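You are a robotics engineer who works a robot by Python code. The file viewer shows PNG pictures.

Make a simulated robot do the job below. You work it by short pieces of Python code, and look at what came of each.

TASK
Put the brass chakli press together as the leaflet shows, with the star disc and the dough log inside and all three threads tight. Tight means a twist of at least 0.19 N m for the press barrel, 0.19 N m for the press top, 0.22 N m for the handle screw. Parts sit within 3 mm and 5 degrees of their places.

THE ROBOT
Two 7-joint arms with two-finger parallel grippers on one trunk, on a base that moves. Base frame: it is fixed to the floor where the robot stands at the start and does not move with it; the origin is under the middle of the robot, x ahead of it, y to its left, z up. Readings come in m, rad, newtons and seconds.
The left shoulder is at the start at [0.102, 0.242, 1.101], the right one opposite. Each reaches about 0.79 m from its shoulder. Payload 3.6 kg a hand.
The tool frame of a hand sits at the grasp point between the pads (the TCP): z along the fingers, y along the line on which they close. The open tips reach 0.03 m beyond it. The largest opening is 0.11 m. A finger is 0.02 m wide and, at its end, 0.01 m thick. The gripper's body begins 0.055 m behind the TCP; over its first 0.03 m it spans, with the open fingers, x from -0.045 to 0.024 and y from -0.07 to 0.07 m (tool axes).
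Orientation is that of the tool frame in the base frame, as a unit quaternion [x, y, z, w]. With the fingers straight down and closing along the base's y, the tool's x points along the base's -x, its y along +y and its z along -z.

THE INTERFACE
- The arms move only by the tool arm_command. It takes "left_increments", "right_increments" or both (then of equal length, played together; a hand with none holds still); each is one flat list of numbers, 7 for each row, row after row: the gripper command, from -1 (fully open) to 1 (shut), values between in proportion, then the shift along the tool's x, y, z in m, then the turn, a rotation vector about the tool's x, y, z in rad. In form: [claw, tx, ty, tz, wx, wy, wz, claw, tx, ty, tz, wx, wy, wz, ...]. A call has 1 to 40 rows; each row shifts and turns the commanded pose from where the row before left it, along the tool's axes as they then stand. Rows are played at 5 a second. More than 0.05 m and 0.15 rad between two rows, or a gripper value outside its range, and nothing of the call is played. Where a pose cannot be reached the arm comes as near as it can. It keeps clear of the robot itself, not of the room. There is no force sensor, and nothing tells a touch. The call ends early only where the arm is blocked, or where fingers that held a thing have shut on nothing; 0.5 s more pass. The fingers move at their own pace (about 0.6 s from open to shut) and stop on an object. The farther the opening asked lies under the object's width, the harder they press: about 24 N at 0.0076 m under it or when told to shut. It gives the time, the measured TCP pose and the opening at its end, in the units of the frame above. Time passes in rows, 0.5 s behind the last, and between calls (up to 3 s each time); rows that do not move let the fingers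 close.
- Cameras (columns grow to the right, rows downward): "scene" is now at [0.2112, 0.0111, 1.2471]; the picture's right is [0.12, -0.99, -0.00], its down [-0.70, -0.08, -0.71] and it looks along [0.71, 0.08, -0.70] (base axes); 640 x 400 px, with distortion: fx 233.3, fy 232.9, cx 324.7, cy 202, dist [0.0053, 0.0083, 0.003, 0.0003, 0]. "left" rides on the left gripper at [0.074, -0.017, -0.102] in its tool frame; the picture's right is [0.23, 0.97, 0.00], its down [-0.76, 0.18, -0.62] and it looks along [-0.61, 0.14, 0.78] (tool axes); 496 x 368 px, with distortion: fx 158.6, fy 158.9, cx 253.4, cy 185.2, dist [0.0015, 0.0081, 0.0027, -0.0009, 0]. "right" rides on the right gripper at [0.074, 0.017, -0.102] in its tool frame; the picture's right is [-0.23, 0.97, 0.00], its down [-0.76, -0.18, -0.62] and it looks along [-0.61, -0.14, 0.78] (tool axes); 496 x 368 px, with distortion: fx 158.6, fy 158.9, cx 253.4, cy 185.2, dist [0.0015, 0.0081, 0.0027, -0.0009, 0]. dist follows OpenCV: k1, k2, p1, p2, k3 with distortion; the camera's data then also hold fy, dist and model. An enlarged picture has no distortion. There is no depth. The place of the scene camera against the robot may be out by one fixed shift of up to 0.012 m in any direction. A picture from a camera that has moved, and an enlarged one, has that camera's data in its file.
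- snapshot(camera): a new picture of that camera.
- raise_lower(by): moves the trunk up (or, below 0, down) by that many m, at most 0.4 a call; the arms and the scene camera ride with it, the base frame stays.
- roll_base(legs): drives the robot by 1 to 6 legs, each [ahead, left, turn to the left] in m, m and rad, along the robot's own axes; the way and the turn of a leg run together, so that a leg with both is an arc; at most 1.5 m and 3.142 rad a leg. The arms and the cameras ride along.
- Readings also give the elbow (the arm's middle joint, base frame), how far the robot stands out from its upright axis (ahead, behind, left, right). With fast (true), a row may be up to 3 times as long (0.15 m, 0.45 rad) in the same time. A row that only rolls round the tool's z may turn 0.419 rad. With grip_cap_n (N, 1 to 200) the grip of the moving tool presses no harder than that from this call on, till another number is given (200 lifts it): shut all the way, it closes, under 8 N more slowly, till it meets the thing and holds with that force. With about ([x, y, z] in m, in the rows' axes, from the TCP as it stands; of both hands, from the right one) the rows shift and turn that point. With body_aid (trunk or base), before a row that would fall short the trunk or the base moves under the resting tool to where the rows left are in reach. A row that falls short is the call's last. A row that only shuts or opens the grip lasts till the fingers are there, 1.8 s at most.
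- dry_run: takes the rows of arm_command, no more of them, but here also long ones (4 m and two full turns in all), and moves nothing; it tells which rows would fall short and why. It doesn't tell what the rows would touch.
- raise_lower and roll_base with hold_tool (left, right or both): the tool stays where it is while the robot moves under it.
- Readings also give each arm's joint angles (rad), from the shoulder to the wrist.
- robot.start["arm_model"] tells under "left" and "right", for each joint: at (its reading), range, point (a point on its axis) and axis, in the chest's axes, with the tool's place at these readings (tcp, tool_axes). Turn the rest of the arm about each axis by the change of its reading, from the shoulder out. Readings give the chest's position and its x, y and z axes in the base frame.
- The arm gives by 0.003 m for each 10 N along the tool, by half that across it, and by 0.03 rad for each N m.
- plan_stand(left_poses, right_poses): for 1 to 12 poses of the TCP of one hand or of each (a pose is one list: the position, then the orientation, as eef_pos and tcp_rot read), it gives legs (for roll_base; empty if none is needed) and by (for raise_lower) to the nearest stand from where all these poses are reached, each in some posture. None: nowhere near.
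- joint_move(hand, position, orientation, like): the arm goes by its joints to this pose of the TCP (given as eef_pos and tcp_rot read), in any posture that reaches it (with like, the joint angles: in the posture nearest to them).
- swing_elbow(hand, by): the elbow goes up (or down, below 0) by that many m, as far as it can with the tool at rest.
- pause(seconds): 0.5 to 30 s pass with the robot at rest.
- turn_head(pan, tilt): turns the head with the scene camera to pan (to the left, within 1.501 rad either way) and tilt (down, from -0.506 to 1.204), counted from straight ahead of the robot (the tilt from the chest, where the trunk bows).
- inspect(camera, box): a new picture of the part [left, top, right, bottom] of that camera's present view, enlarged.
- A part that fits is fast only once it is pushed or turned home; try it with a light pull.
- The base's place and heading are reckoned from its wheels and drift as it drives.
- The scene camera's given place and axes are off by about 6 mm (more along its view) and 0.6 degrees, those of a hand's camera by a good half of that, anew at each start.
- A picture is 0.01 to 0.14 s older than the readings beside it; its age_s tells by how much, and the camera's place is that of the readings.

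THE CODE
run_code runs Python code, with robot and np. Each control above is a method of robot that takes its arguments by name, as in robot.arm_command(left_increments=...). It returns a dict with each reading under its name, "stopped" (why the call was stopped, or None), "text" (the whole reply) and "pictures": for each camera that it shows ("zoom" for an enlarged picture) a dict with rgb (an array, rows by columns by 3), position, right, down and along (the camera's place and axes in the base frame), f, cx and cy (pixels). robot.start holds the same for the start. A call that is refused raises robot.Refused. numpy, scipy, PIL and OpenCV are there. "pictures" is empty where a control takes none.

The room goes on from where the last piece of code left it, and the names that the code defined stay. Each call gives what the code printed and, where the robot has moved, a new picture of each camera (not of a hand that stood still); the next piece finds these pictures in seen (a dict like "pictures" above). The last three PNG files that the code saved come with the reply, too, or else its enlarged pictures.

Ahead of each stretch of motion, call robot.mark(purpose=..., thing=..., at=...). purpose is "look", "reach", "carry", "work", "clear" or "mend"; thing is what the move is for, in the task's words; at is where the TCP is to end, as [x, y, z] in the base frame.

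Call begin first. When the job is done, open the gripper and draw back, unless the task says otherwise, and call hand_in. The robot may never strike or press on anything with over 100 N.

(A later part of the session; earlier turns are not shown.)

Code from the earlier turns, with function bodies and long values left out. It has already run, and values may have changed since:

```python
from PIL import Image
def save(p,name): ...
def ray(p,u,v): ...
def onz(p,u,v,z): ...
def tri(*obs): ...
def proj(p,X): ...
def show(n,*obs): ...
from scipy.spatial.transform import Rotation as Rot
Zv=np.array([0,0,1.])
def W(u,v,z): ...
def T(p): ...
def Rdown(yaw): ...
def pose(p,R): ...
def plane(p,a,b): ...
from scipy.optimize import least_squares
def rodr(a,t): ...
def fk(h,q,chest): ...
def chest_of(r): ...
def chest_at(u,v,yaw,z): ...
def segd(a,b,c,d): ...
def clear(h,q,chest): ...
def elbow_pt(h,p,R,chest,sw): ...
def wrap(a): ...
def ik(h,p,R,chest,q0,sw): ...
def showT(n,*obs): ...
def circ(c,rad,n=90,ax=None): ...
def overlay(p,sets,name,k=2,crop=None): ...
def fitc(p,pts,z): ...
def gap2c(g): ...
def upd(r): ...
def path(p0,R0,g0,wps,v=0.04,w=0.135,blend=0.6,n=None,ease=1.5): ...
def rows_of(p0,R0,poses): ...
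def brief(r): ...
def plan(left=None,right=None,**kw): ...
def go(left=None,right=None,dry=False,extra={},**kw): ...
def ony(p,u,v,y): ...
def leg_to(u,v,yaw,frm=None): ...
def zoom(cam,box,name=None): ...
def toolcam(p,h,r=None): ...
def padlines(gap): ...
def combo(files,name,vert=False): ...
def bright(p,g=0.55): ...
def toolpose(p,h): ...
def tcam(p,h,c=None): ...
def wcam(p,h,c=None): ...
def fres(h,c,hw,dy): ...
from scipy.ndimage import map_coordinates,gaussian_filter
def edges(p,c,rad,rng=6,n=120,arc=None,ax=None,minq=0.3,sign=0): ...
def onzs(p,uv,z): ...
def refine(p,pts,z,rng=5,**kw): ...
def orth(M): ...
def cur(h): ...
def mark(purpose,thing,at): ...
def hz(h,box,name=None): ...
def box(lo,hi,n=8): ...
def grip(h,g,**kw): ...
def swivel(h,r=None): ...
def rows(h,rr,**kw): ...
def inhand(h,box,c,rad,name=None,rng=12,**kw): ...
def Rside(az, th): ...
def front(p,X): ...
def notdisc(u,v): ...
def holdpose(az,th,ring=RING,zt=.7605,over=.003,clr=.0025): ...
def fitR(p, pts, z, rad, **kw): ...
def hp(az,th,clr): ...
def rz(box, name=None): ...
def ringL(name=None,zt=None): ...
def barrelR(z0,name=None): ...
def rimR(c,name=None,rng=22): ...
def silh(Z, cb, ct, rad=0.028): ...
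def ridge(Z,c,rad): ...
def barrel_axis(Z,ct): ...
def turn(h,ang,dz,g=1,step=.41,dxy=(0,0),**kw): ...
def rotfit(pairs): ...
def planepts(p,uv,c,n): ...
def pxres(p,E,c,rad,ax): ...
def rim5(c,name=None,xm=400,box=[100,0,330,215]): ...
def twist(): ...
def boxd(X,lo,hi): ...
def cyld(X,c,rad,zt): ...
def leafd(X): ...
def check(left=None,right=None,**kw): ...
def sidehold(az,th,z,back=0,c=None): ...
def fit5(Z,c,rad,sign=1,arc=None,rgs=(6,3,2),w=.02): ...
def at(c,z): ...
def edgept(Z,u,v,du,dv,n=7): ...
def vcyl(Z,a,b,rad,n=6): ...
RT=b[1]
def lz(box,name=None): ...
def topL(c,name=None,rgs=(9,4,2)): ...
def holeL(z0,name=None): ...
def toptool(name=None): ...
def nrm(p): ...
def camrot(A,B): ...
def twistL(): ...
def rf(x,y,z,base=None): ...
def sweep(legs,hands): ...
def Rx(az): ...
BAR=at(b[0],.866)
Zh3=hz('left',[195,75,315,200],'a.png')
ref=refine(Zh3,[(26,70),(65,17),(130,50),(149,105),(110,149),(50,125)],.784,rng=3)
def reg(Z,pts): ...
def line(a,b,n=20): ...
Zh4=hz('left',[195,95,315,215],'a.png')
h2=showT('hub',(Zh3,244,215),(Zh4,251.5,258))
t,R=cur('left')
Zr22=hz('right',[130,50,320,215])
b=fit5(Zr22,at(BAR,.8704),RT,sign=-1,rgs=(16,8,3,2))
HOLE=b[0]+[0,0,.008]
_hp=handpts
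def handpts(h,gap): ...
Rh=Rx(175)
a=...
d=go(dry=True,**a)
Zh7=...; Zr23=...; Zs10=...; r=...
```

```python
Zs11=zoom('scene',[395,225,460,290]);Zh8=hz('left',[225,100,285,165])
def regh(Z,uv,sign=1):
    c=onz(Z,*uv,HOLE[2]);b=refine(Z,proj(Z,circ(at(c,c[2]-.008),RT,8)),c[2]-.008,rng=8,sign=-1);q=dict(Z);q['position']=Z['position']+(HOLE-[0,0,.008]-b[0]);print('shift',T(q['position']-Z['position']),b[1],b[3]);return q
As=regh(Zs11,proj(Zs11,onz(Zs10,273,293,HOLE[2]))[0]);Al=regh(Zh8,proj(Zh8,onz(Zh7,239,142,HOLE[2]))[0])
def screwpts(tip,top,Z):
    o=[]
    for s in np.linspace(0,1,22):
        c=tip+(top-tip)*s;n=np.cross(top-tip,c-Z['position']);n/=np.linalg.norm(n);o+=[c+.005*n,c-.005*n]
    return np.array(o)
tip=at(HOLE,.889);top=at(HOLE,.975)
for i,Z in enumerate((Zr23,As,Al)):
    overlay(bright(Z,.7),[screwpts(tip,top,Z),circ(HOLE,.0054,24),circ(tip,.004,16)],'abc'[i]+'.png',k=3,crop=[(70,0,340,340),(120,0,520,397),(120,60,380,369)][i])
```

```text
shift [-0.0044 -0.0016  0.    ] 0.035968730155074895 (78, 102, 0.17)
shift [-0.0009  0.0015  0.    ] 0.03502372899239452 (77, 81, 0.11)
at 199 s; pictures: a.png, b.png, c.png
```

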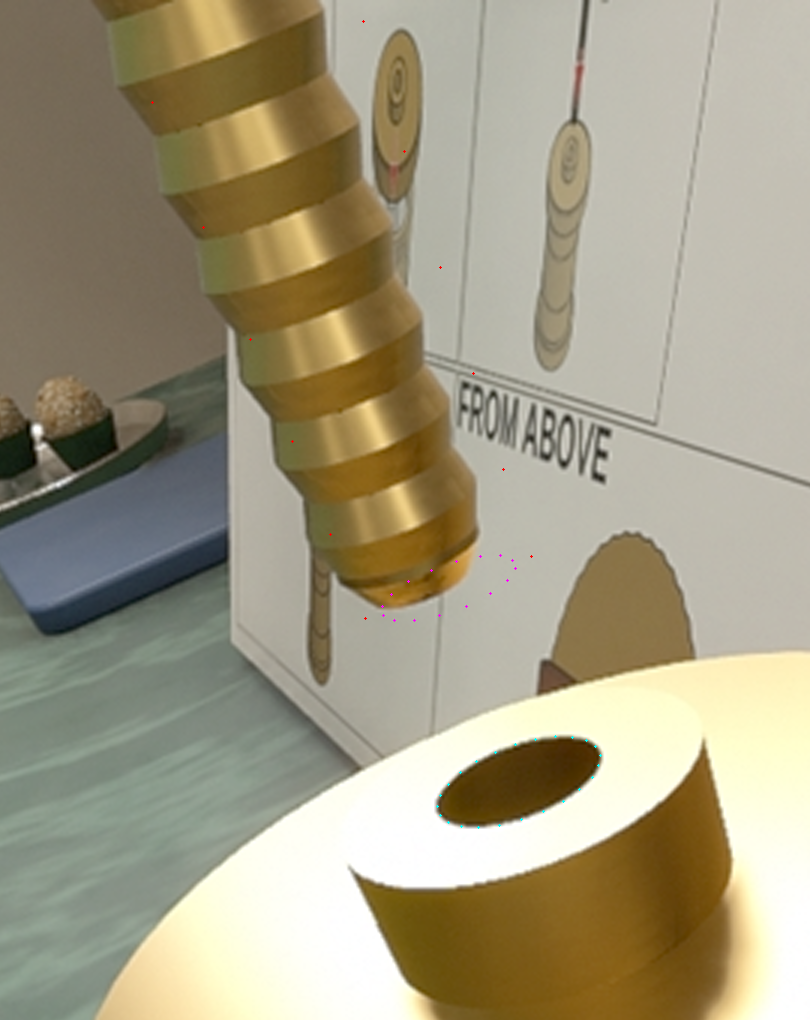

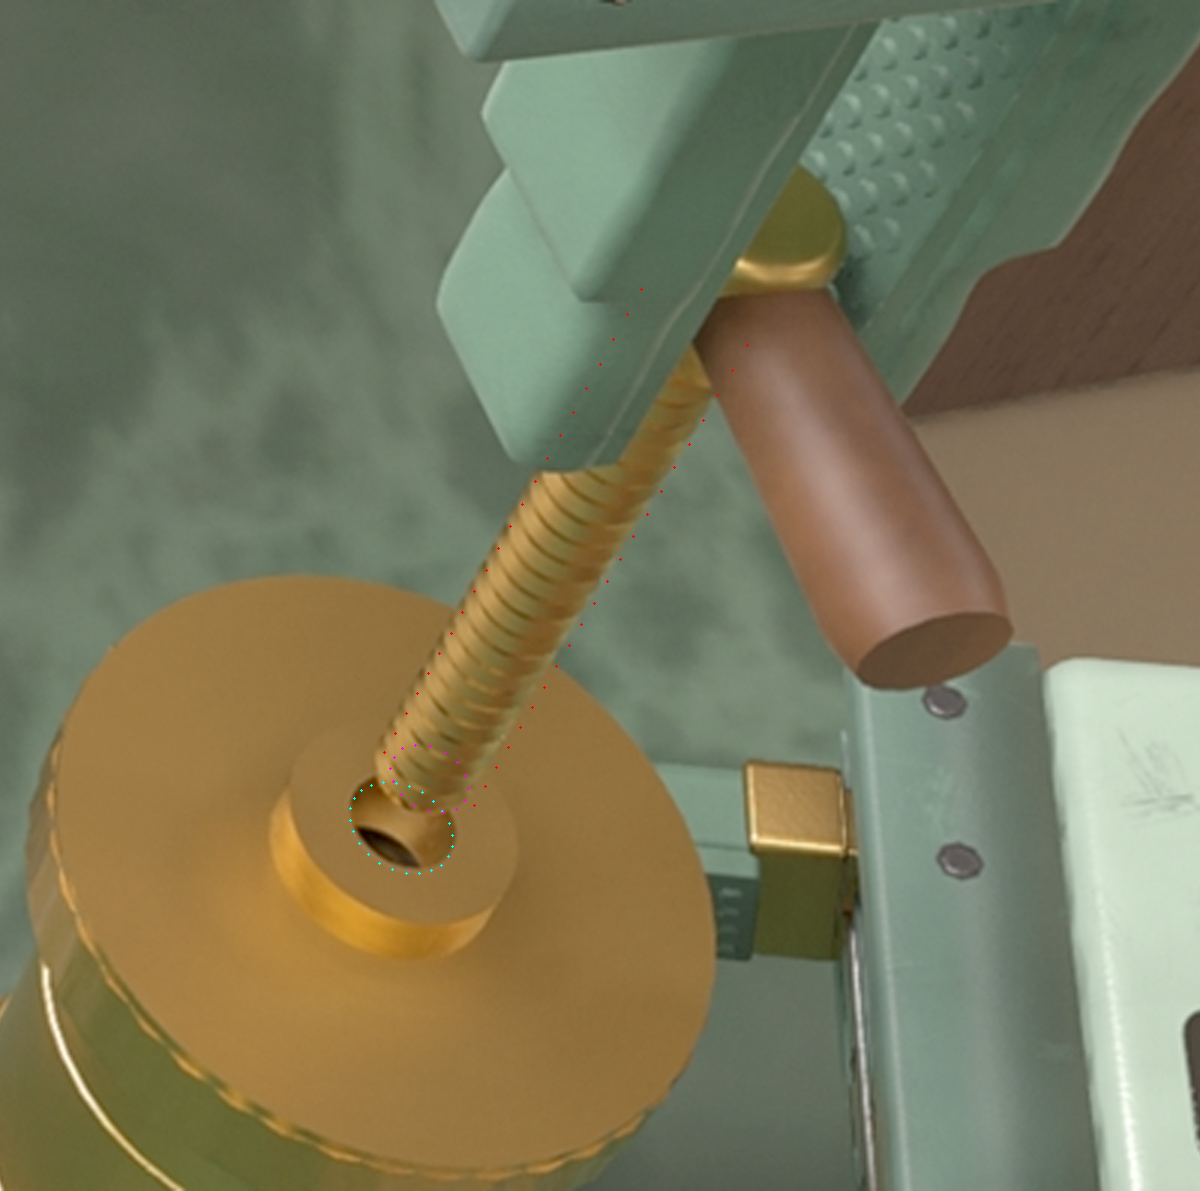

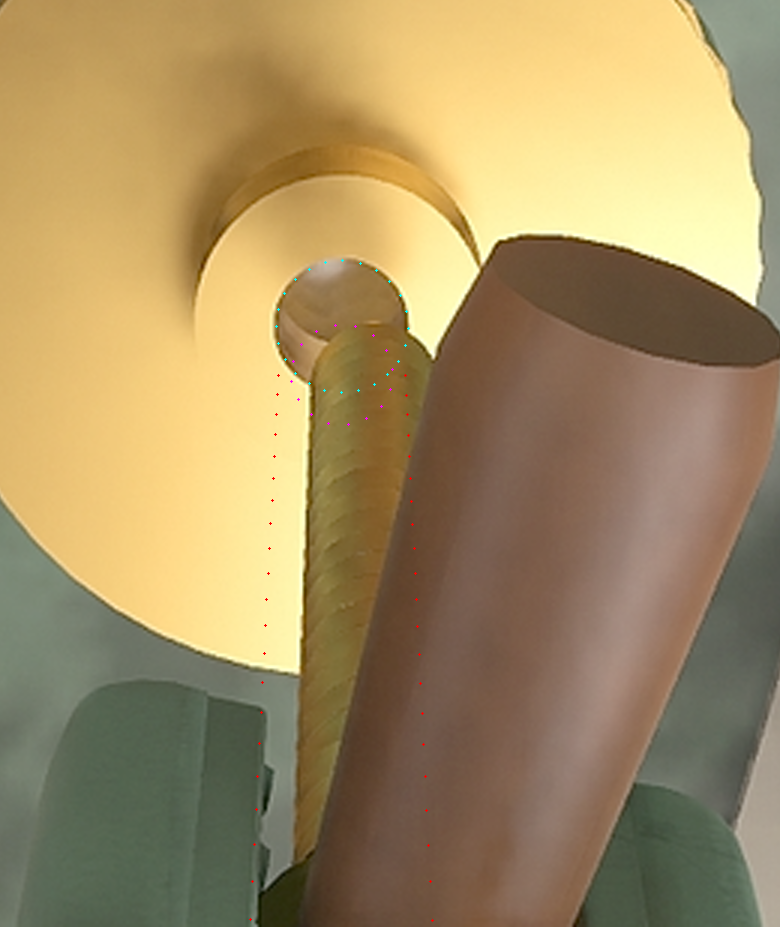

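```python
def axisfit(obs,z0=.89,z1=.975):
    def f(x):
        a=np.r_[x[:2],z0];d=np.r_[x[2:],z1]-a;o=[]
        for Z,u,v,sg,w in obs:
            c,e=ray(Z,u,v);n=np.cross(e,d);n/=np.linalg.norm(n);n*=np.sign(n@Z['right']);o.append(w*(n@(c-a)-sg*.005)*1e3)
        return o
    s=least_squares(f,np.r_[HOLE[:2],HOLE[:2]],x_scale=1e-3);print(np.round(s.fun,2));return np.r_[s.x[:2],z0],np.r_[s.x[2:],z1]
obs=[(Zr23,70+u/3-.33,v/3-.33,-1,1) for u,v in [(108,45),(157,180),(199,270),(238,365),(274,445),(306,520)]]+[(Zr23,70+u/3-.33,v/3-.33,1,1) for u,v in [(326,30),(360,135),(393,230),(422,330),(450,410),(477,500)]]
obs+=[(Al,120+u/3-.33,60+v/3-.33,-1,1) for u,v in [(311,390),(303,600),(294,850)]]+[(As,120+u/3-.33,v/3-.33,s,.7) for u,v,s in [(377,760,-1),(533,478,-1),(470,790,1),(710,402,1)]]
a0,a1=axisfit(obs);t,R=Zh8['tool'];print(T(a0-HOLE),T(a1-HOLE),'in tool',R.T@(a0-t-(Al['position']-Zh8['position'])),R.T@(a1-t-(Al['position']-Zh8['position'])))
o,e=ray(Zr23,70+408/3,583/3);print('tip z',(o+e*((a0-o)[:2]@e[:2])/(e[:2]@e[:2]))[2])
d=R.T@(at(HOLE,a0[2])-a0);print(d)
mark('carry','handle screw',at(HOLE,.99))
r=rows('left',[[1,d[0]*.7,d[1]*.7,.005,0,0,0],[1,d[0]*.3,d[1]*.3,.004,0,0,0]])
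Zr24=rz([180,30,270,125]);Zh9=hz('left',[225,100,285,165]);Al=regh(Zh9,proj(Zh9,HOLE)[0])
tip=at(HOLE,.881)
for i,Z in enumerate((Zr24,Al)):
    overlay(bright(Z,.7),[screwpts(tip,top,Z),circ(HOLE,.0054,24),circ(tip,.004,16)],'ab'[i]+'.png',k=3,crop=[(70,0,400,369),(120,60,380,369)][i])
```

```text
[ 0.53  0.17  0.32  0.25  0.34  0.34 -0.15 -0.2  -0.13 -0.34 -0.28 -0.44
  0.12  0.08  0.08  0.53  0.24 -0.08  0.08]
[-0.0007  0.0025  0.0117] [-0.0012  0.0021  0.0967] in tool [-0.0001  0.0002  0.1085] [0.0004 0.0001 0.0235]
tip z 0.889199248567209
[-0.0009 -0.0024 -0.    ]
t 200.0 stopped None base [0.162, -0.0626, -0.444] chest [0.2184, -0.0863, 1.1648]
left uvz [ 0.4958 -0.3829  0.9878] z [-0.0013  0.0062 -1.    ] x [-0.9962  0.0865  0.0019] gap 0.0155 
   q [1.728, 0.009, -1.504, 1.473, 2.222, -2.011, 2.62] elbow [ 0.5983 -0.1126  1.1617]
right uvz [ 0.4897 -0.3914  0.8189] z [ 0.4531  0.8524 -0.261 ] x [0.1229 0.2302 0.9653] gap 0.0552 
   q [0.983, 0.73, -1.403, 1.464, -0.796, 0.96, -2.119] elbow [ 0.1437 -0.5852  0.9907]
shift [-0.0006  0.0012  0.    ] 0.0349172482811598 (88, 93, 0.1)
at 200 s; pictures: scene, left, a.png, b.png
```

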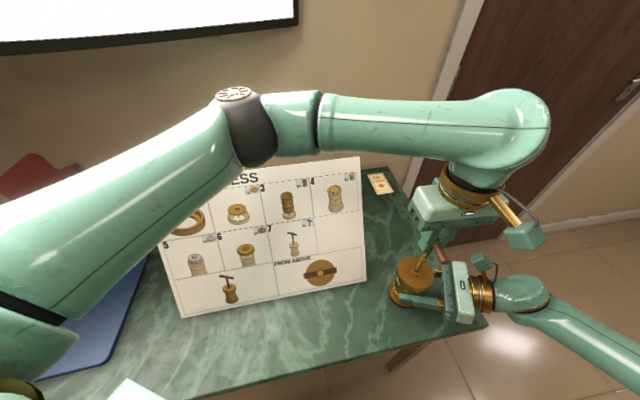

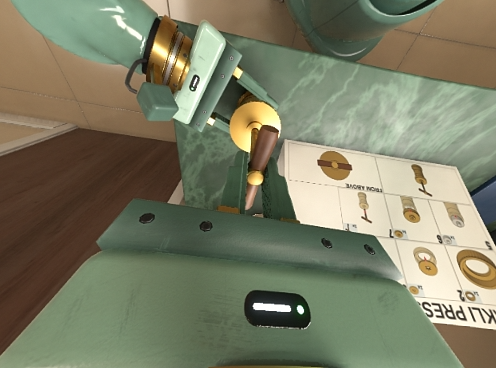

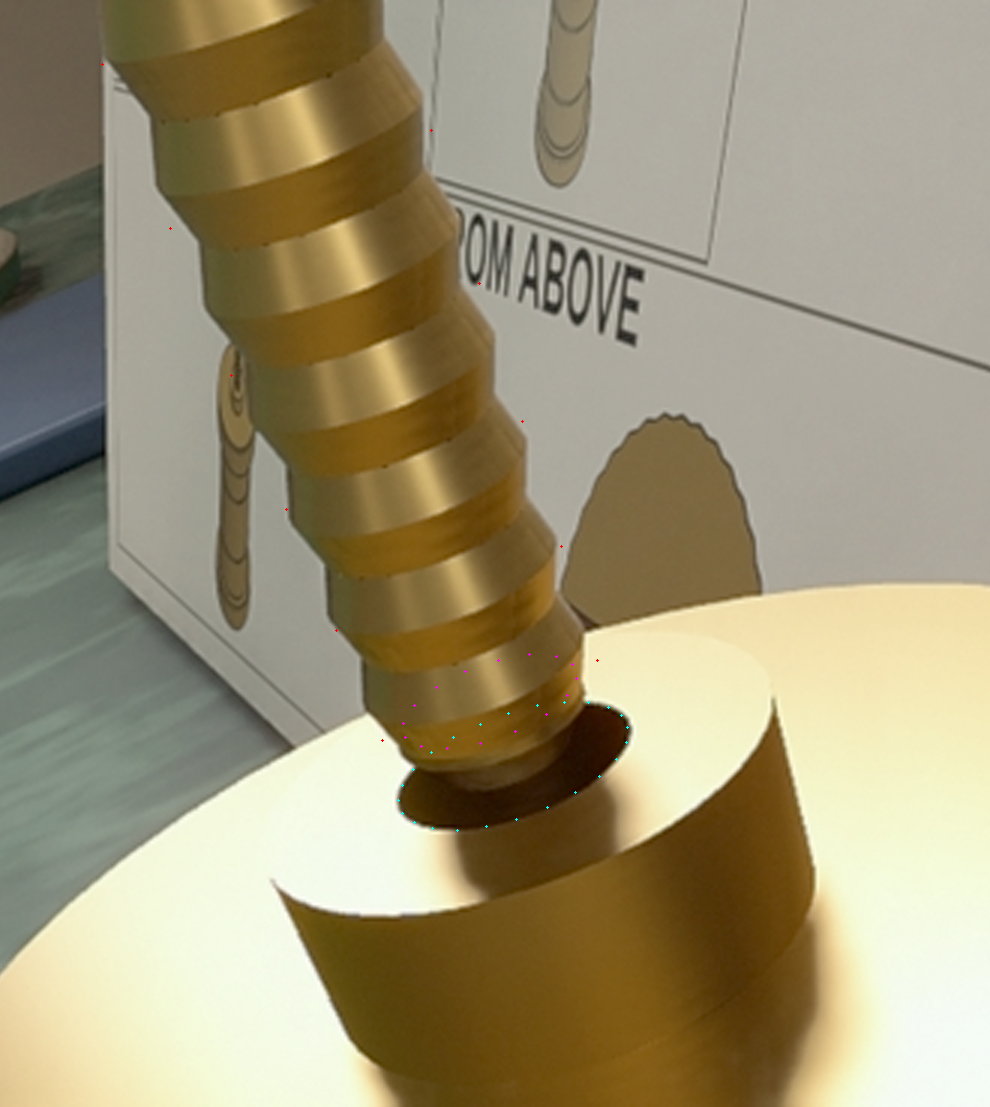

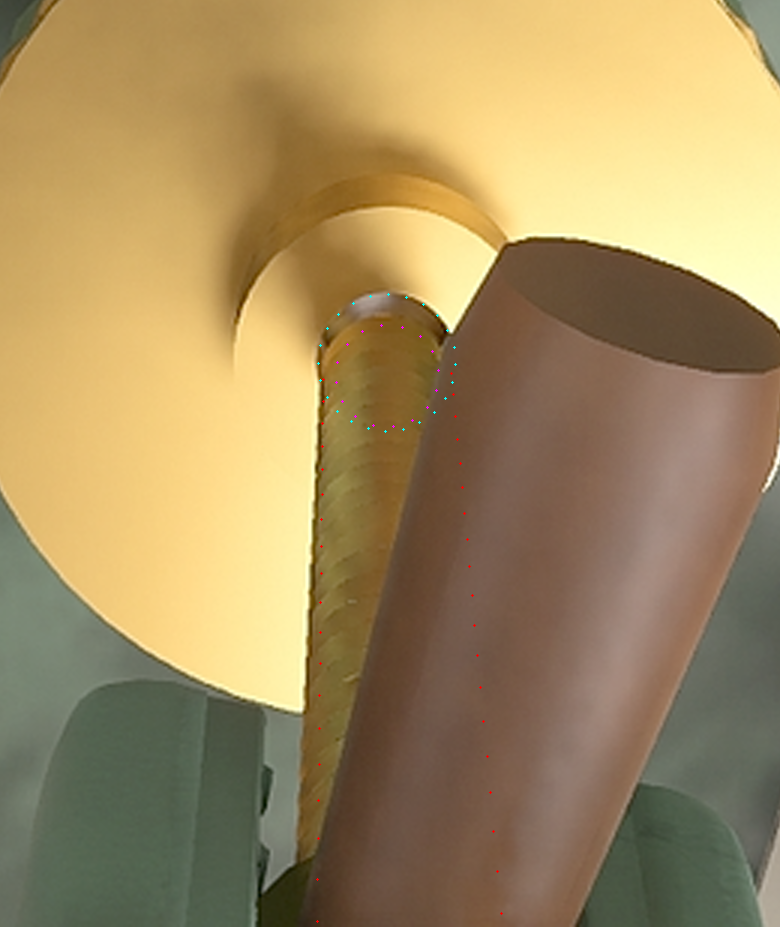

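```python
def phase(Z):
    im=np.asarray(Z['rgb']).astype(float).mean(2);d=(Z['position']-HOLE)[:2];a0=np.arctan2(d[1],d[0]);zz=np.arange(.886,.902,.0001);pr=0
    for a in np.linspace(-.7,.7,15):
        uv=proj(Z,at(HOLE,0)+.0043*np.array([np.cos(a0+a),np.sin(a0+a),0])+zz[:,None]*Zv);pr=pr+map_coordinates(im,[uv[:,1],uv[:,0]],order=1)
    pr=pr-np.polyval(np.polyfit(zz,pr,1),zz);c=(pr*np.exp(-2j*np.pi*zz/.004)).sum();return round(float((-np.angle(c)/2/np.pi*4)%4),2)
def screwstate(n1=None,n2=None):
    Z=rz([180,30,270,125],n1);H=hz('left',[205,85,305,200],n2);t,R=H['tool'];q=tcam(H,'left');c=R.T@(HOLE-[0,0,.008]-t)
    b=fitR(q,proj(q,circ([0,0,c[2]],RT,8)),c[2],RT,rng=7,sign=-1)
    print('ridge phase mm',phase(Z),'top face in tool',b,'tcp',T(t))
print(phase(Zr24));screwstate()
mark('work','handle screw',at(HOLE,.975))
r=rows('left',[[1,-.0002,.0001,.002,0,0,0],[1,0,.0001,.002,0,0,0]]);screwstate('a.png')
REFR=zoom('right',[300,20,496,140]);RR0=cur('right')[1]
r=rows('left',turn('left',2.6,.0018,step=.38));screwstate('b.png','c.png')
```

```text
1.58
ridge phase mm 1.59 top face in tool (array([0.0008, 0.0009, 0.1173]), (83, 91, 0.12)) tcp [ 0.4962 -0.3833  0.9878]
t 200.6 stopped None base [0.162, -0.0625, -0.444] chest [0.217, -0.0841, 1.1654]
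left uvz [ 0.4949 -0.3824  0.9861] z [ 0.0004  0.004  -1.    ] x [-0.9961  0.0885 -0.0001] gap 0.0154 
   q [1.724, 0.009, -1.506, 1.473, 2.217, -2.007, 2.616] elbow [ 0.6001 -0.1138  1.1591]
right uvz [ 0.4897 -0.3915  0.819 ] z [ 0.4521  0.8532 -0.2601] x [0.1233 0.229  0.9656] gap 0.0552 
   q [0.983, 0.728, -1.403, 1.461, -0.796, 0.962, -2.119] elbow [ 0.1437 -0.5846  0.9907]
ridge phase mm 3.7 top face in tool (array([0.0004, 0.0002, 0.1158]), (86, 96, 0.14)) tcp [ 0.4951 -0.382   0.9864]
t 202.7 stopped None base [0.162, -0.0625, -0.444] chest [0.2168, -0.0841, 1.1649]
left uvz [ 0.4945 -0.3842  0.9852] z [-0.001   0.0059 -1.    ] x [0.8971 0.4419 0.0017] gap 0.0155 
   q [1.489, -0.044, -1.225, 1.47, 2.201, -2.426, 0.243] elbow [ 0.5827 -0.1214  1.0928]
right uvz [ 0.4899 -0.3917  0.8191] z [ 0.4525  0.853  -0.2601] x [0.1279 0.2266 0.9656] gap 0.0552 
   q [0.984, 0.728, -1.403, 1.459, -0.792, 0.965, -2.117] elbow [ 0.1437 -0.5846  0.9907]
ridge phase mm 2.2 top face in tool (array([-0.    , -0.001 ,  0.1145]), (79, 93, 0.13)) tcp [ 0.4946 -0.3829  0.9855]
at 203 s; pictures: scene, left, a.png, b.png, c.png
```

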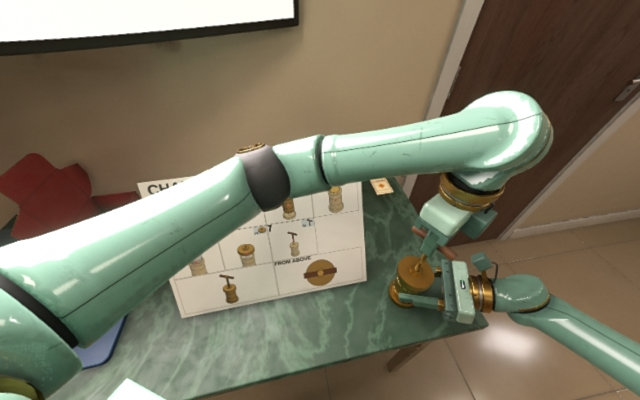

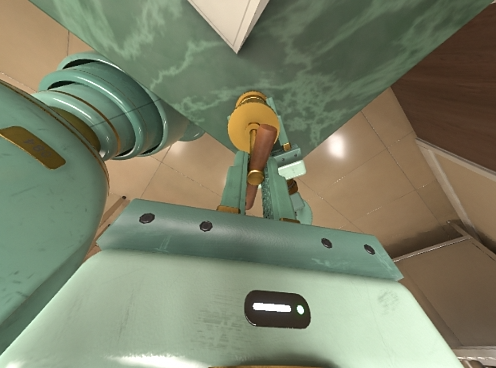

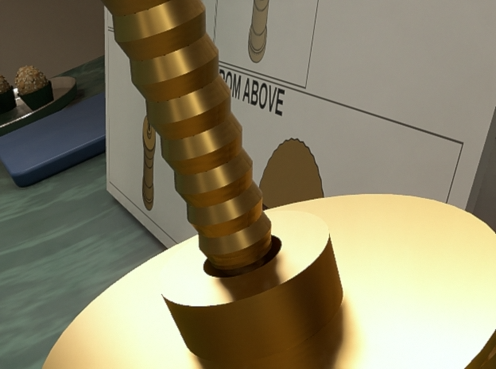

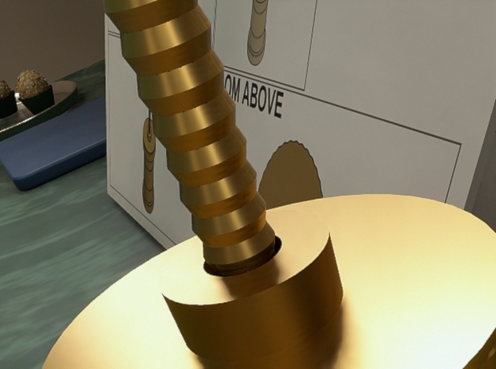

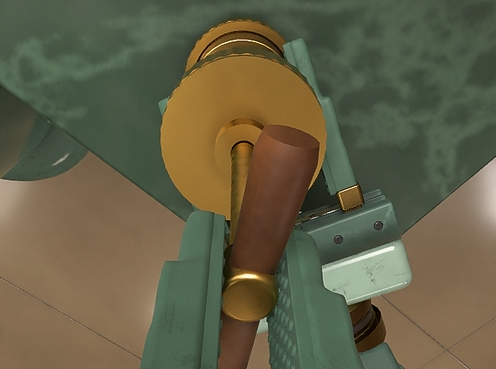

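```python
def dry(h,rr):
    return robot.dry_run(**{h+'_increments':[float(a) for x in rr for a in x]})['text']
for fw in (3.1,3.3,3.45):
    print(fw,dry('left',turn('left',fw,.002)+turn('left',-2*np.pi,0)))
```

```text
3.1 every row is in reach
3.3 every row is in reach
3.45 every row is in reach
at 203 s; pictures: scene
```

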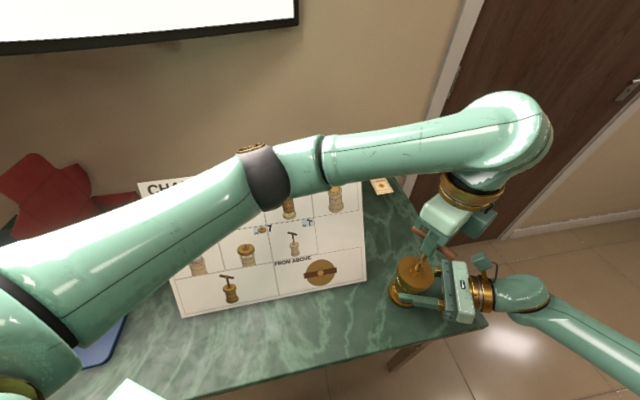

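```python
r=rows('left',turn('left',3.3,.0012,step=.38,dxy=(0,-.0005)));screwstate('a.png')
Rend=cur('left')[1]
rr=[[-1,0,0,0,0,0,0]]+turn('left',-2*np.pi,-.0015,g=-1)
d=dry('left',rr);print(d)
```

```text
t 205.0 stopped None base [0.162, -0.0626, -0.444] chest [0.2171, -0.0844, 1.1651]
left uvz [ 0.4956 -0.3832  0.9822] z [-0.0007  0.008  -1.    ] x [-0.9552 -0.2961 -0.0017] gap 0.0153 
   q [1.391, -0.084, -1.11, 1.464, 2.25, -2.653, -2.922] elbow [ 0.5724 -0.125   1.0669]
right uvz [ 0.4896 -0.3917  0.8193] z [ 0.4535  0.8522 -0.261 ] x [0.1275 0.2278 0.9653] gap 0.0552 
   q [0.984, 0.73, -1.403, 1.461, -0.794, 0.965, -2.117] elbow [ 0.1437 -0.5846  0.9907]
ridge phase mm 0.21 top face in tool (array([-0.0002,  0.0003,  0.113 ]), (92, 99, 0.11)) tcp [ 0.4957 -0.3829  0.9833]
every row is in reach
at 205 s; pictures: scene, left, a.png
```

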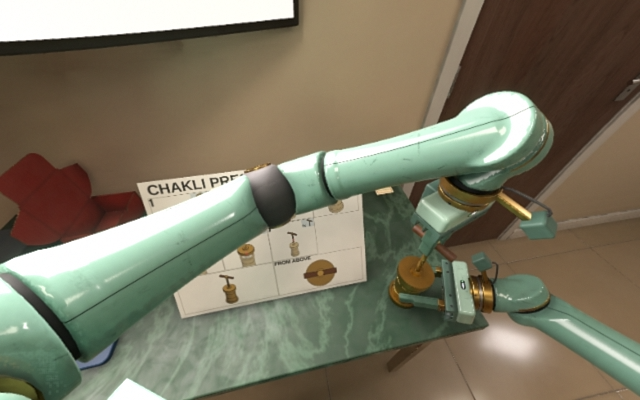

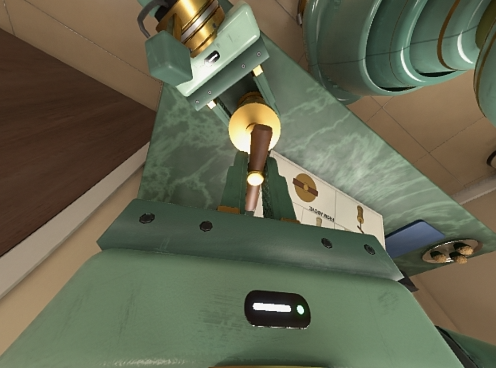

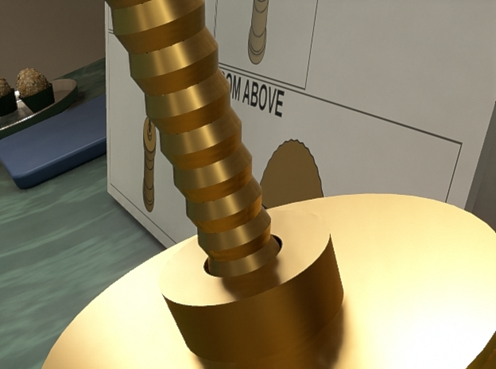

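```python
def twistR():
    B=zoom('right',[300,20,496,140]);p1,p2=camrot(REFR,B);print('holder turn',rotfit([(REFR,p1,p2)]),len(p1),'reading',T(Rot.from_matrix(cur('right')[1]@RR0.T).as_rotvec()))
twistR()
r=rows('left',rr);screwstate(None,'a.png');twistR()
```

```text
holder turn (array([ 0.0016,  0.0017, -0.0015]), np.float64(0.9264705882352942)) 68 reading [ 0.0019  0.0031 -0.0014]
t 209.7 stopped None base [0.162, -0.0626, -0.444] chest [0.2163, -0.0862, 1.1662]
left uvz [ 0.4965 -0.3844  0.9845] z [ 0.0076  0.0047 -1.    ] x [-0.9551 -0.296  -0.0087] gap 0.1095 
   q [2.206, -0.112, -2.1, 1.47, 2.52, -1.314, 2.559] elbow [ 0.5557 -0.1233  1.287 ]
right uvz [ 0.4893 -0.3911  0.819 ] z [ 0.4547  0.851  -0.2628] x [0.1236 0.2319 0.9648] gap 0.0551 
   q [0.979, 0.726, -1.403, 1.457, -0.796, 0.963, -2.126] elbow [ 0.1414 -0.5835  0.9899]
ridge phase mm 0.44 top face in tool (array([0.002 , 0.003 , 0.1142]), (99, 102, 0.13)) tcp [ 0.4962 -0.3839  0.9844]
holder turn (array([-0.0006, -0.0017,  0.0016]), np.float64(0.9558823529411765)) 68 reading [-0.0021 -0.0016 -0.0011]
at 210 s; pictures: scene, left, a.png
```

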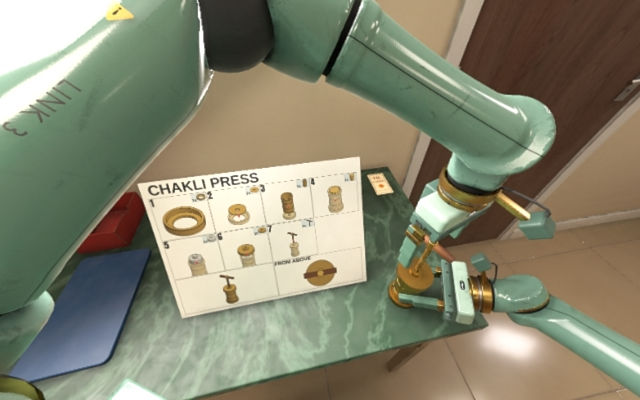

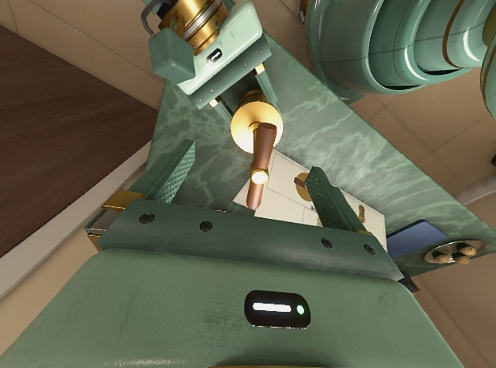

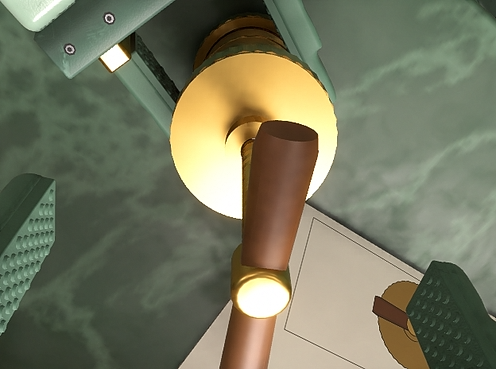

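```python
H=hz('left',[205,85,305,200]);q=tcam(H,'left')
hubt=onz(q,261.5,295,.0088);end=onz(q,289,131,.0168);print(hubt,end,np.degrees(np.arctan2(*(end-hubt)[1::-1])))
q0=tcam(Zh7,'left');h0=onz(q0,248,298,.0075);e0=onz(q0,296,139,.0155);print(h0,e0,np.degrees(np.arctan2(*(e0-h0)[1::-1])))
dl=hubt-h0;ang=np.arctan2(*(end-hubt)[1::-1])
rr=[[gap2c(.06),dl[0]*.6,dl[1]*.6,0,0,0,ang*.4],[gap2c(.03),dl[0]*.4,dl[1]*.4,0,0,0,ang*.3],[1,0,0,0,0,0,0]]+turn('left',2*np.pi-.05,.0042,step=.39)
d=dry('left',rr);print(d)
if 'every row' in d:
    r=rows('left',rr);screwstate('a.png','b.png');twistR()
```

```text
[-0.0004  0.004   0.0088] [0.0397 0.0002 0.0168] -5.377747843859122
[-0.0012  0.0005  0.0075] [0.0387 0.0021 0.0155] 2.1828745027923433
every row is in reach
t 216.6 stopped None base [0.162, -0.0626, -0.444] chest [0.2166, -0.0855, 1.1645]
left uvz [ 0.4951 -0.3801  0.9798] z [ 0.0042 -0.0014 -1.    ] x [-0.918  -0.3965 -0.0033] gap 0.0149 
   q [1.393, -0.066, -1.129, 1.492, 2.224, -2.608, -2.836] elbow [ 0.5729 -0.1222  1.0679]
right uvz [ 0.4892 -0.3911  0.8189] z [ 0.455  0.852 -0.259] x [0.1225 0.2283 0.9659] gap 0.0551 
   q [0.977, 0.73, -1.401, 1.461, -0.792, 0.96, -2.124] elbow [ 0.1429 -0.5869  0.9926]
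ridge phase mm 0.84 top face in tool (array([ 0.0006, -0.0001,  0.1111]), (88, 99, 0.11)) tcp [ 0.4944 -0.3803  0.981 ]
holder turn (array([ 0.0014, -0.0019, -0.0008]), np.float64(0.8676470588235294)) 68 reading [ 0.001  -0.0015 -0.003 ]
at 217 s; pictures: scene, left, a.png, b.png
```

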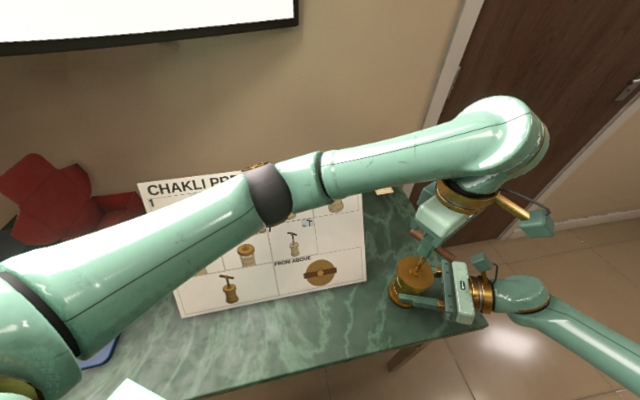

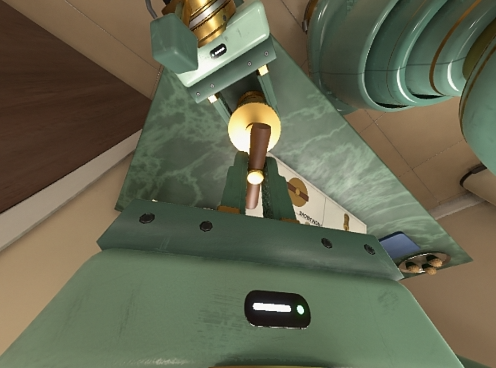

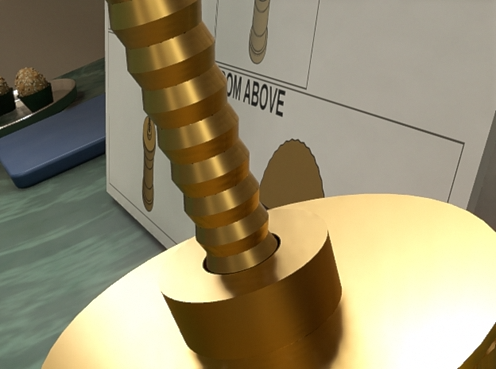

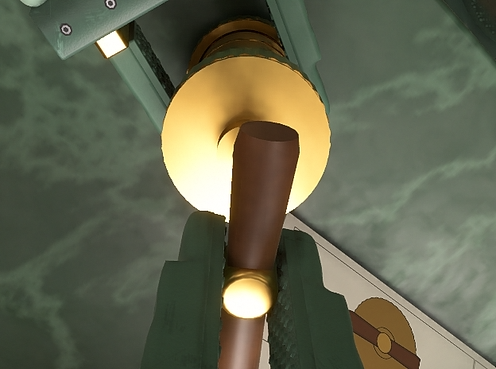

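```python
rr=[[-1,0,0,0,0,0,0]]+turn('left',-2*np.pi-.05,-.0005,g=-1)
d=dry('left',rr);print(d)
if 'every row' in d:
    r=rows('left',rr);screwstate(None,'a.png');twistR()
```

```text
every row is in reach
t 221.3 stopped None base [0.162, -0.0626, -0.444] chest [0.2168, -0.0856, 1.1647]
left uvz [ 0.4934 -0.3801  0.9788] z [-0.0007  0.0039 -1.    ] x [-0.8942 -0.4476 -0.0012] gap 0.1097 
   q [2.224, -0.117, -2.128, 1.492, 2.531, -1.269, 2.705] elbow [ 0.5551 -0.1253  1.292 ]
right uvz [ 0.4892 -0.3912  0.8189] z [ 0.4542  0.8516 -0.2618] x [0.1224 0.2315 0.9651] gap 0.0551 
   q [0.981, 0.73, -1.403, 1.461, -0.796, 0.962, -2.124] elbow [ 0.1436 -0.5843  0.9887]
ridge phase mm 0.8 top face in tool (array([ 0.0002, -0.0013,  0.1083]), (101, 103, 0.12)) tcp [ 0.494  -0.3801  0.9787]
holder turn (array([-0.0003, -0.0012,  0.0013]), np.float64(0.9558823529411765)) 68 reading [-0.0018 -0.002  -0.0006]
at 221 s; pictures: scene, left, a.png
```

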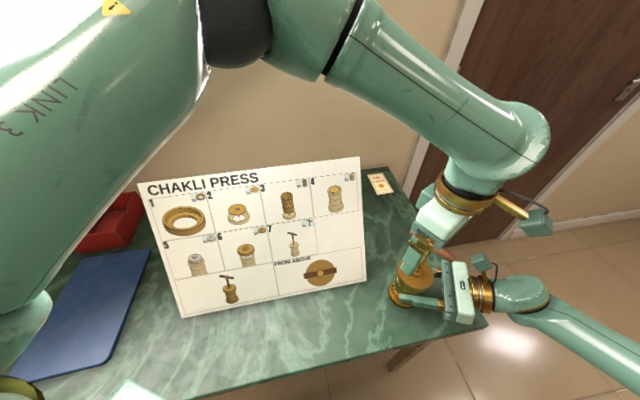

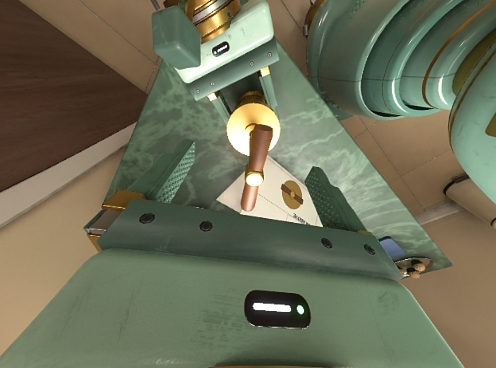

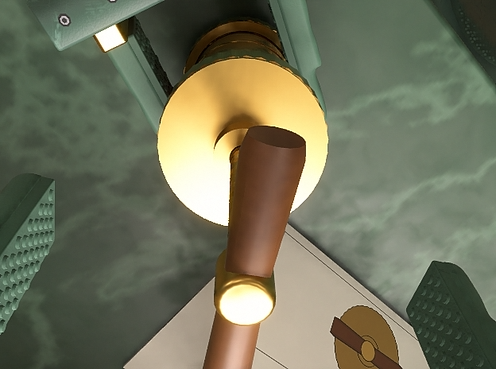

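```python
rr=[[gap2c(.05),0,-.0005,0,0,0,0],[1,0,0,0,0,0,0]]+turn('left',2*np.pi,.003,step=.39)
d=dry('left',rr);print(d)
if 'every row' in d:
    r=rows('left',rr);screwstate('a.png','b.png');twistR()
```

```text
every row is in reach
t 227.9 stopped None base [0.162, -0.0626, -0.444] chest [0.2164, -0.0855, 1.1649]
left uvz [ 0.4958 -0.3811  0.9757] z [-0.0003  0.002  -1.    ] x [-0.8951 -0.4459 -0.0006] gap 0.0154 
   q [1.386, -0.063, -1.138, 1.487, 2.197, -2.58, -2.812] elbow [ 0.574  -0.1217  1.0672]
right uvz [ 0.4894 -0.3913  0.819 ] z [ 0.453   0.8529 -0.2594] x [0.1242 0.2278 0.9658] gap 0.0551 
   q [0.979, 0.726, -1.403, 1.457, -0.792, 0.965, -2.124] elbow [ 0.1439 -0.5827  0.9913]
ridge phase mm 1.21 top face in tool (array([ 0.0004, -0.    ,  0.1061]), (86, 92, 0.14)) tcp [ 0.4952 -0.381   0.9761]
holder turn (array([ 0.0023,  0.0002, -0.0009]), np.float64(0.8823529411764706)) 68 reading [ 0.0031  0.0003 -0.0005]
at 228 s; pictures: scene, left, a.png, b.png
```

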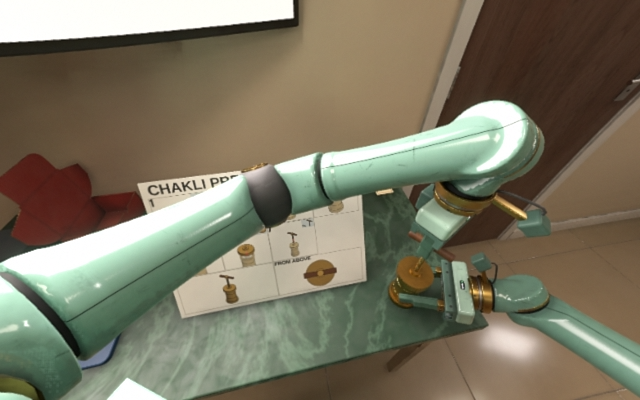

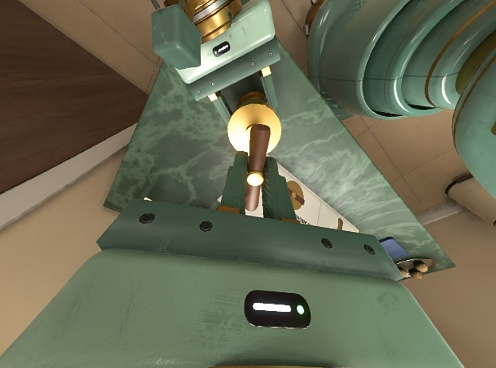

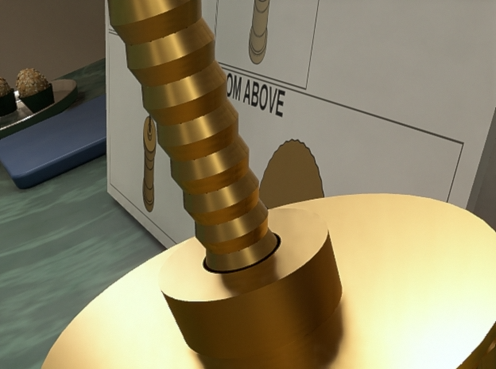

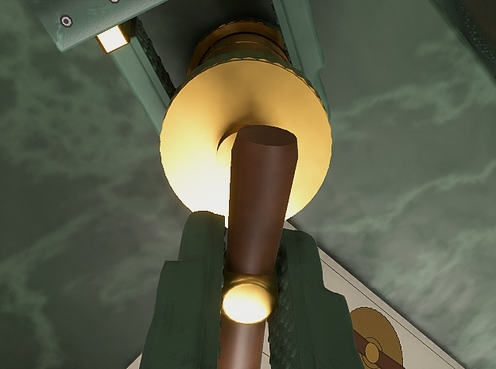

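```python
rr=[[-1,0,0,0,0,0,0]]+turn('left',-2*np.pi-.08,0,g=-1)
d=dry('left',rr);print(d)
if 'every row' in d:
    r=rows('left',rr);H=hz('left',[205,85,305,200],'a.png');t,R=H['tool'];q=tcam(H,'left')
    b=fitR(q,proj(q,circ([0,0,.106],RT,8)),.106,RT,rng=10,sign=-1);print(b)
    REFR=zoom('right',[300,20,496,140]);RR0=cur('right')[1];KR0=rz([160,110,300,190])
    if np.linalg.norm(b[0][:2])<.003 and b[1][0]>70:
        r=rows('left',[[gap2c(.05),b[0][0]*.7,b[0][1]*.7,0,0,0,0],[1,0,0,0,0,0,0]]+turn('left',3.3,.0019,step=.36));screwstate('b.png','c.png');twistR()
```

```text
every row is in reach
t 232.5 stopped None base [0.162, -0.0626, -0.444] chest [0.2183, -0.0857, 1.1663]
left uvz [ 0.4954 -0.3812  0.9753] z [ 0.0027  0.0067 -1.    ] x [-0.8554 -0.5179 -0.0058] gap 0.1099 
   q [2.234, -0.133, -2.155, 1.485, 2.548, -1.243, 2.758] elbow [ 0.5487 -0.1256  1.2941]
right uvz [ 0.4891 -0.3913  0.8189] z [ 0.4522  0.8527 -0.2616] x [0.122  0.2315 0.9652] gap 0.0551 
   q [0.979, 0.728, -1.403, 1.459, -0.796, 0.962, -2.126] elbow [ 0.1433 -0.5843  0.993 ]
(array([ 0.0009, -0.    ,  0.1056]), (96, 102, 0.11))
t 237.7 stopped None base [0.162, -0.0626, -0.444] chest [0.2181, -0.0857, 1.1663]
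left uvz [ 0.4941 -0.3809  0.9734] z [ 0.0057  0.0027 -1.    ] x [0.9275 0.3737 0.0063] gap 0.0154 
   q [1.717, 0.014, -1.543, 1.489, 2.182, -1.955, -0.07] elbow [ 0.6008 -0.1097  1.1562]
right uvz [ 0.4892 -0.3913  0.8189] z [ 0.455  0.852 -0.259] x [0.1225 0.2283 0.9659] gap 0.0551 
   q [0.979, 0.726, -1.401, 1.457, -0.794, 0.965, -2.126] elbow [ 0.1433 -0.5843  0.993 ]
ridge phase mm 3.32 top face in tool (array([-0.0012, -0.0002,  0.1029]), (80, 89, 0.14)) tcp [ 0.4942 -0.3809  0.9739]
holder turn (array([ 0.0026,  0.0014, -0.0014]), np.float64(0.9130434782608695)) 69 reading [ 0.0038 -0.0003 -0.0008]
at 238 s; pictures: scene, left, a.png, b.png, c.png
```

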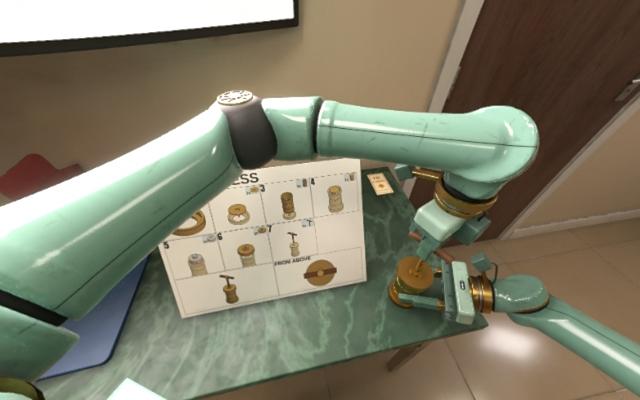

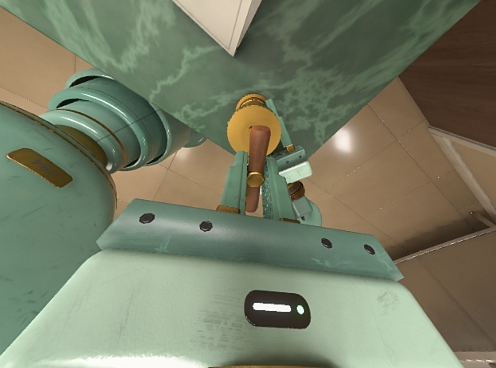

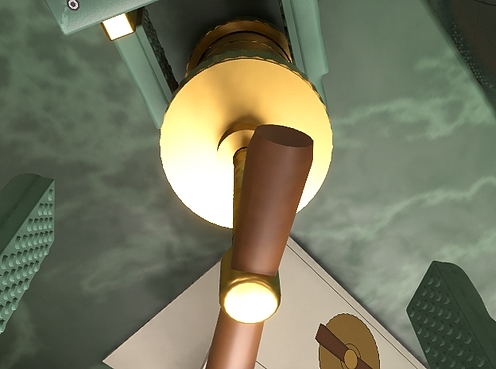

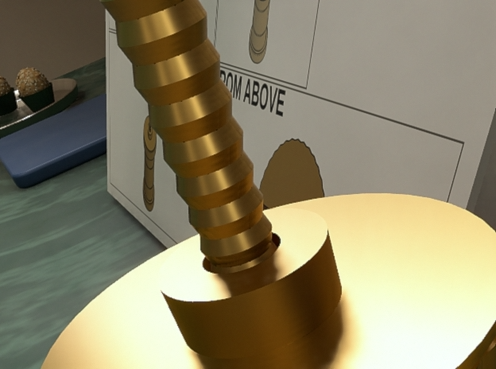

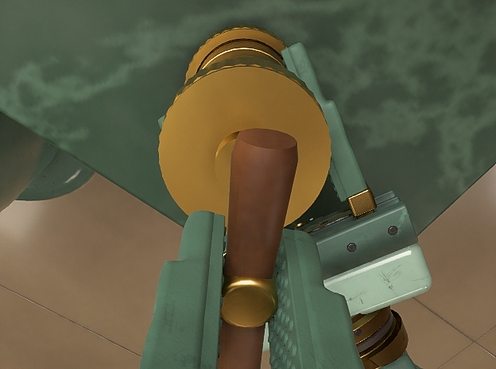

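```python
def knurl(name):
    K=rz([160,110,300,190]);Image.fromarray(np.vstack([bright(KR0)['rgb'][60:260],bright(K)['rgb'][60:260]])).resize((992,800),Image.BICUBIC).save(name);return K
r=rows('left',turn('left',1.1,.0005,step=.28));screwstate(None,'a.png');twistR();K1=knurl('b.png')
```

```text
t 239.1 stopped None base [0.162, -0.0626, -0.444] chest [0.218, -0.0857, 1.1642]
left uvz [ 0.4948 -0.382   0.9731] z [ 0.0045  0.0002 -1.    ] x [ 0.7523 -0.6588  0.0033] gap 0.0154 
   q [1.566, -0.003, -1.36, 1.491, 2.152, -2.204, -1.049] elbow [ 0.5993 -0.1149  1.1135]
right uvz [ 0.4894 -0.3914  0.819 ] z [ 0.452   0.8537 -0.2586] x [0.1246 0.2266 0.966 ] gap 0.0551 
   q [0.981, 0.73, -1.403, 1.461, -0.792, 0.963, -2.121] elbow [ 0.1454 -0.5864  0.9917]
ridge phase mm 2.62 top face in tool (array([-0.0013,  0.0003,  0.1025]), (81, 87, 0.13)) tcp [ 0.4945 -0.3813  0.9731]
holder turn (array([ 0.0036,  0.003 , -0.0022]), np.float64(0.8985507246376812)) 69 reading [ 0.0054  0.0034 -0.0015]
at 239 s; pictures: scene, left, a.png, b.png
```

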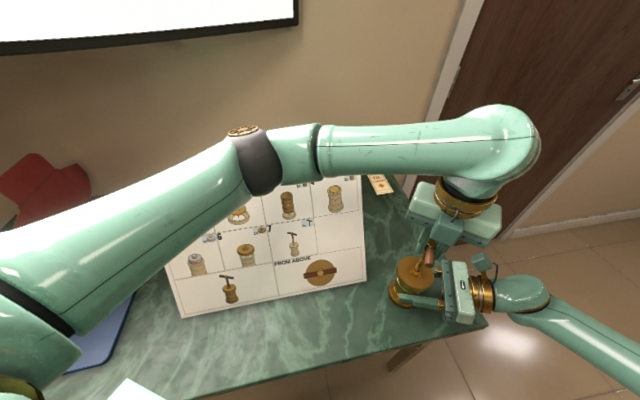

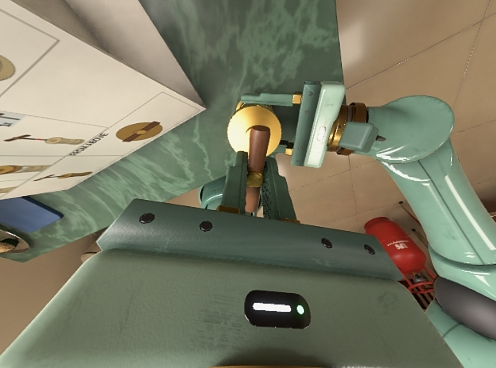

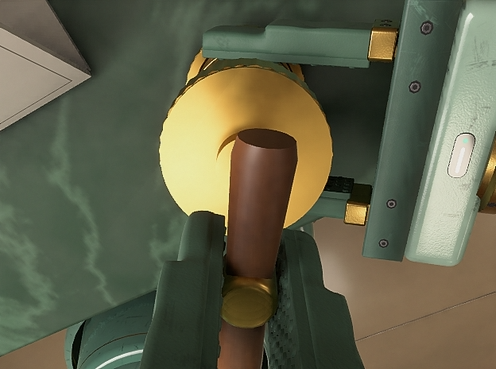

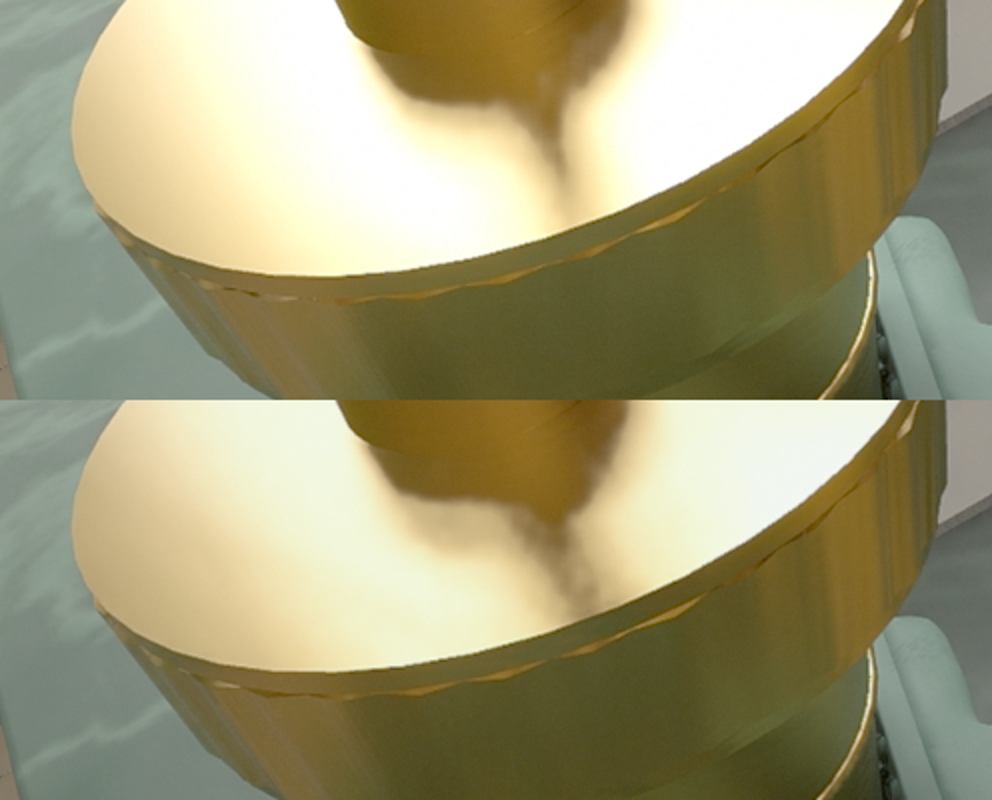

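```python
r=rows('left',turn('left',1.0,.0004,step=.28));screwstate(None,'a.png');twistR();K1=knurl('b.png')
```

```text
t 240.5 stopped None base [0.162, -0.0626, -0.444] chest [0.2178, -0.0867, 1.1644]
left uvz [ 0.4938 -0.3808  0.9718] z [ 0.0036  0.0052 -1.    ] x [-0.1463 -0.9892 -0.0057] gap 0.0154 
   q [1.445, -0.04, -1.215, 1.491, 2.169, -2.445, -1.922] elbow [ 0.5825 -0.1196  1.08  ]
right uvz [ 0.4892 -0.3913  0.8189] z [ 0.4535  0.8533 -0.2572] x [0.1217 0.2266 0.9664] gap 0.0551 
   q [0.981, 0.731, -1.401, 1.468, -0.794, 0.96, -2.121] elbow [ 0.1439 -0.5851  0.9899]
ridge phase mm 2.04 top face in tool (array([-0.0002,  0.0004,  0.1024]), (86, 95, 0.15)) tcp [ 0.4941 -0.3814  0.9727]
holder turn (array([ 0.0026,  0.0005, -0.0014]), np.float64(0.855072463768116)) 69 reading [ 0.0048 -0.0004 -0.0008]
at 240 s; pictures: scene, left, a.png, b.png
```

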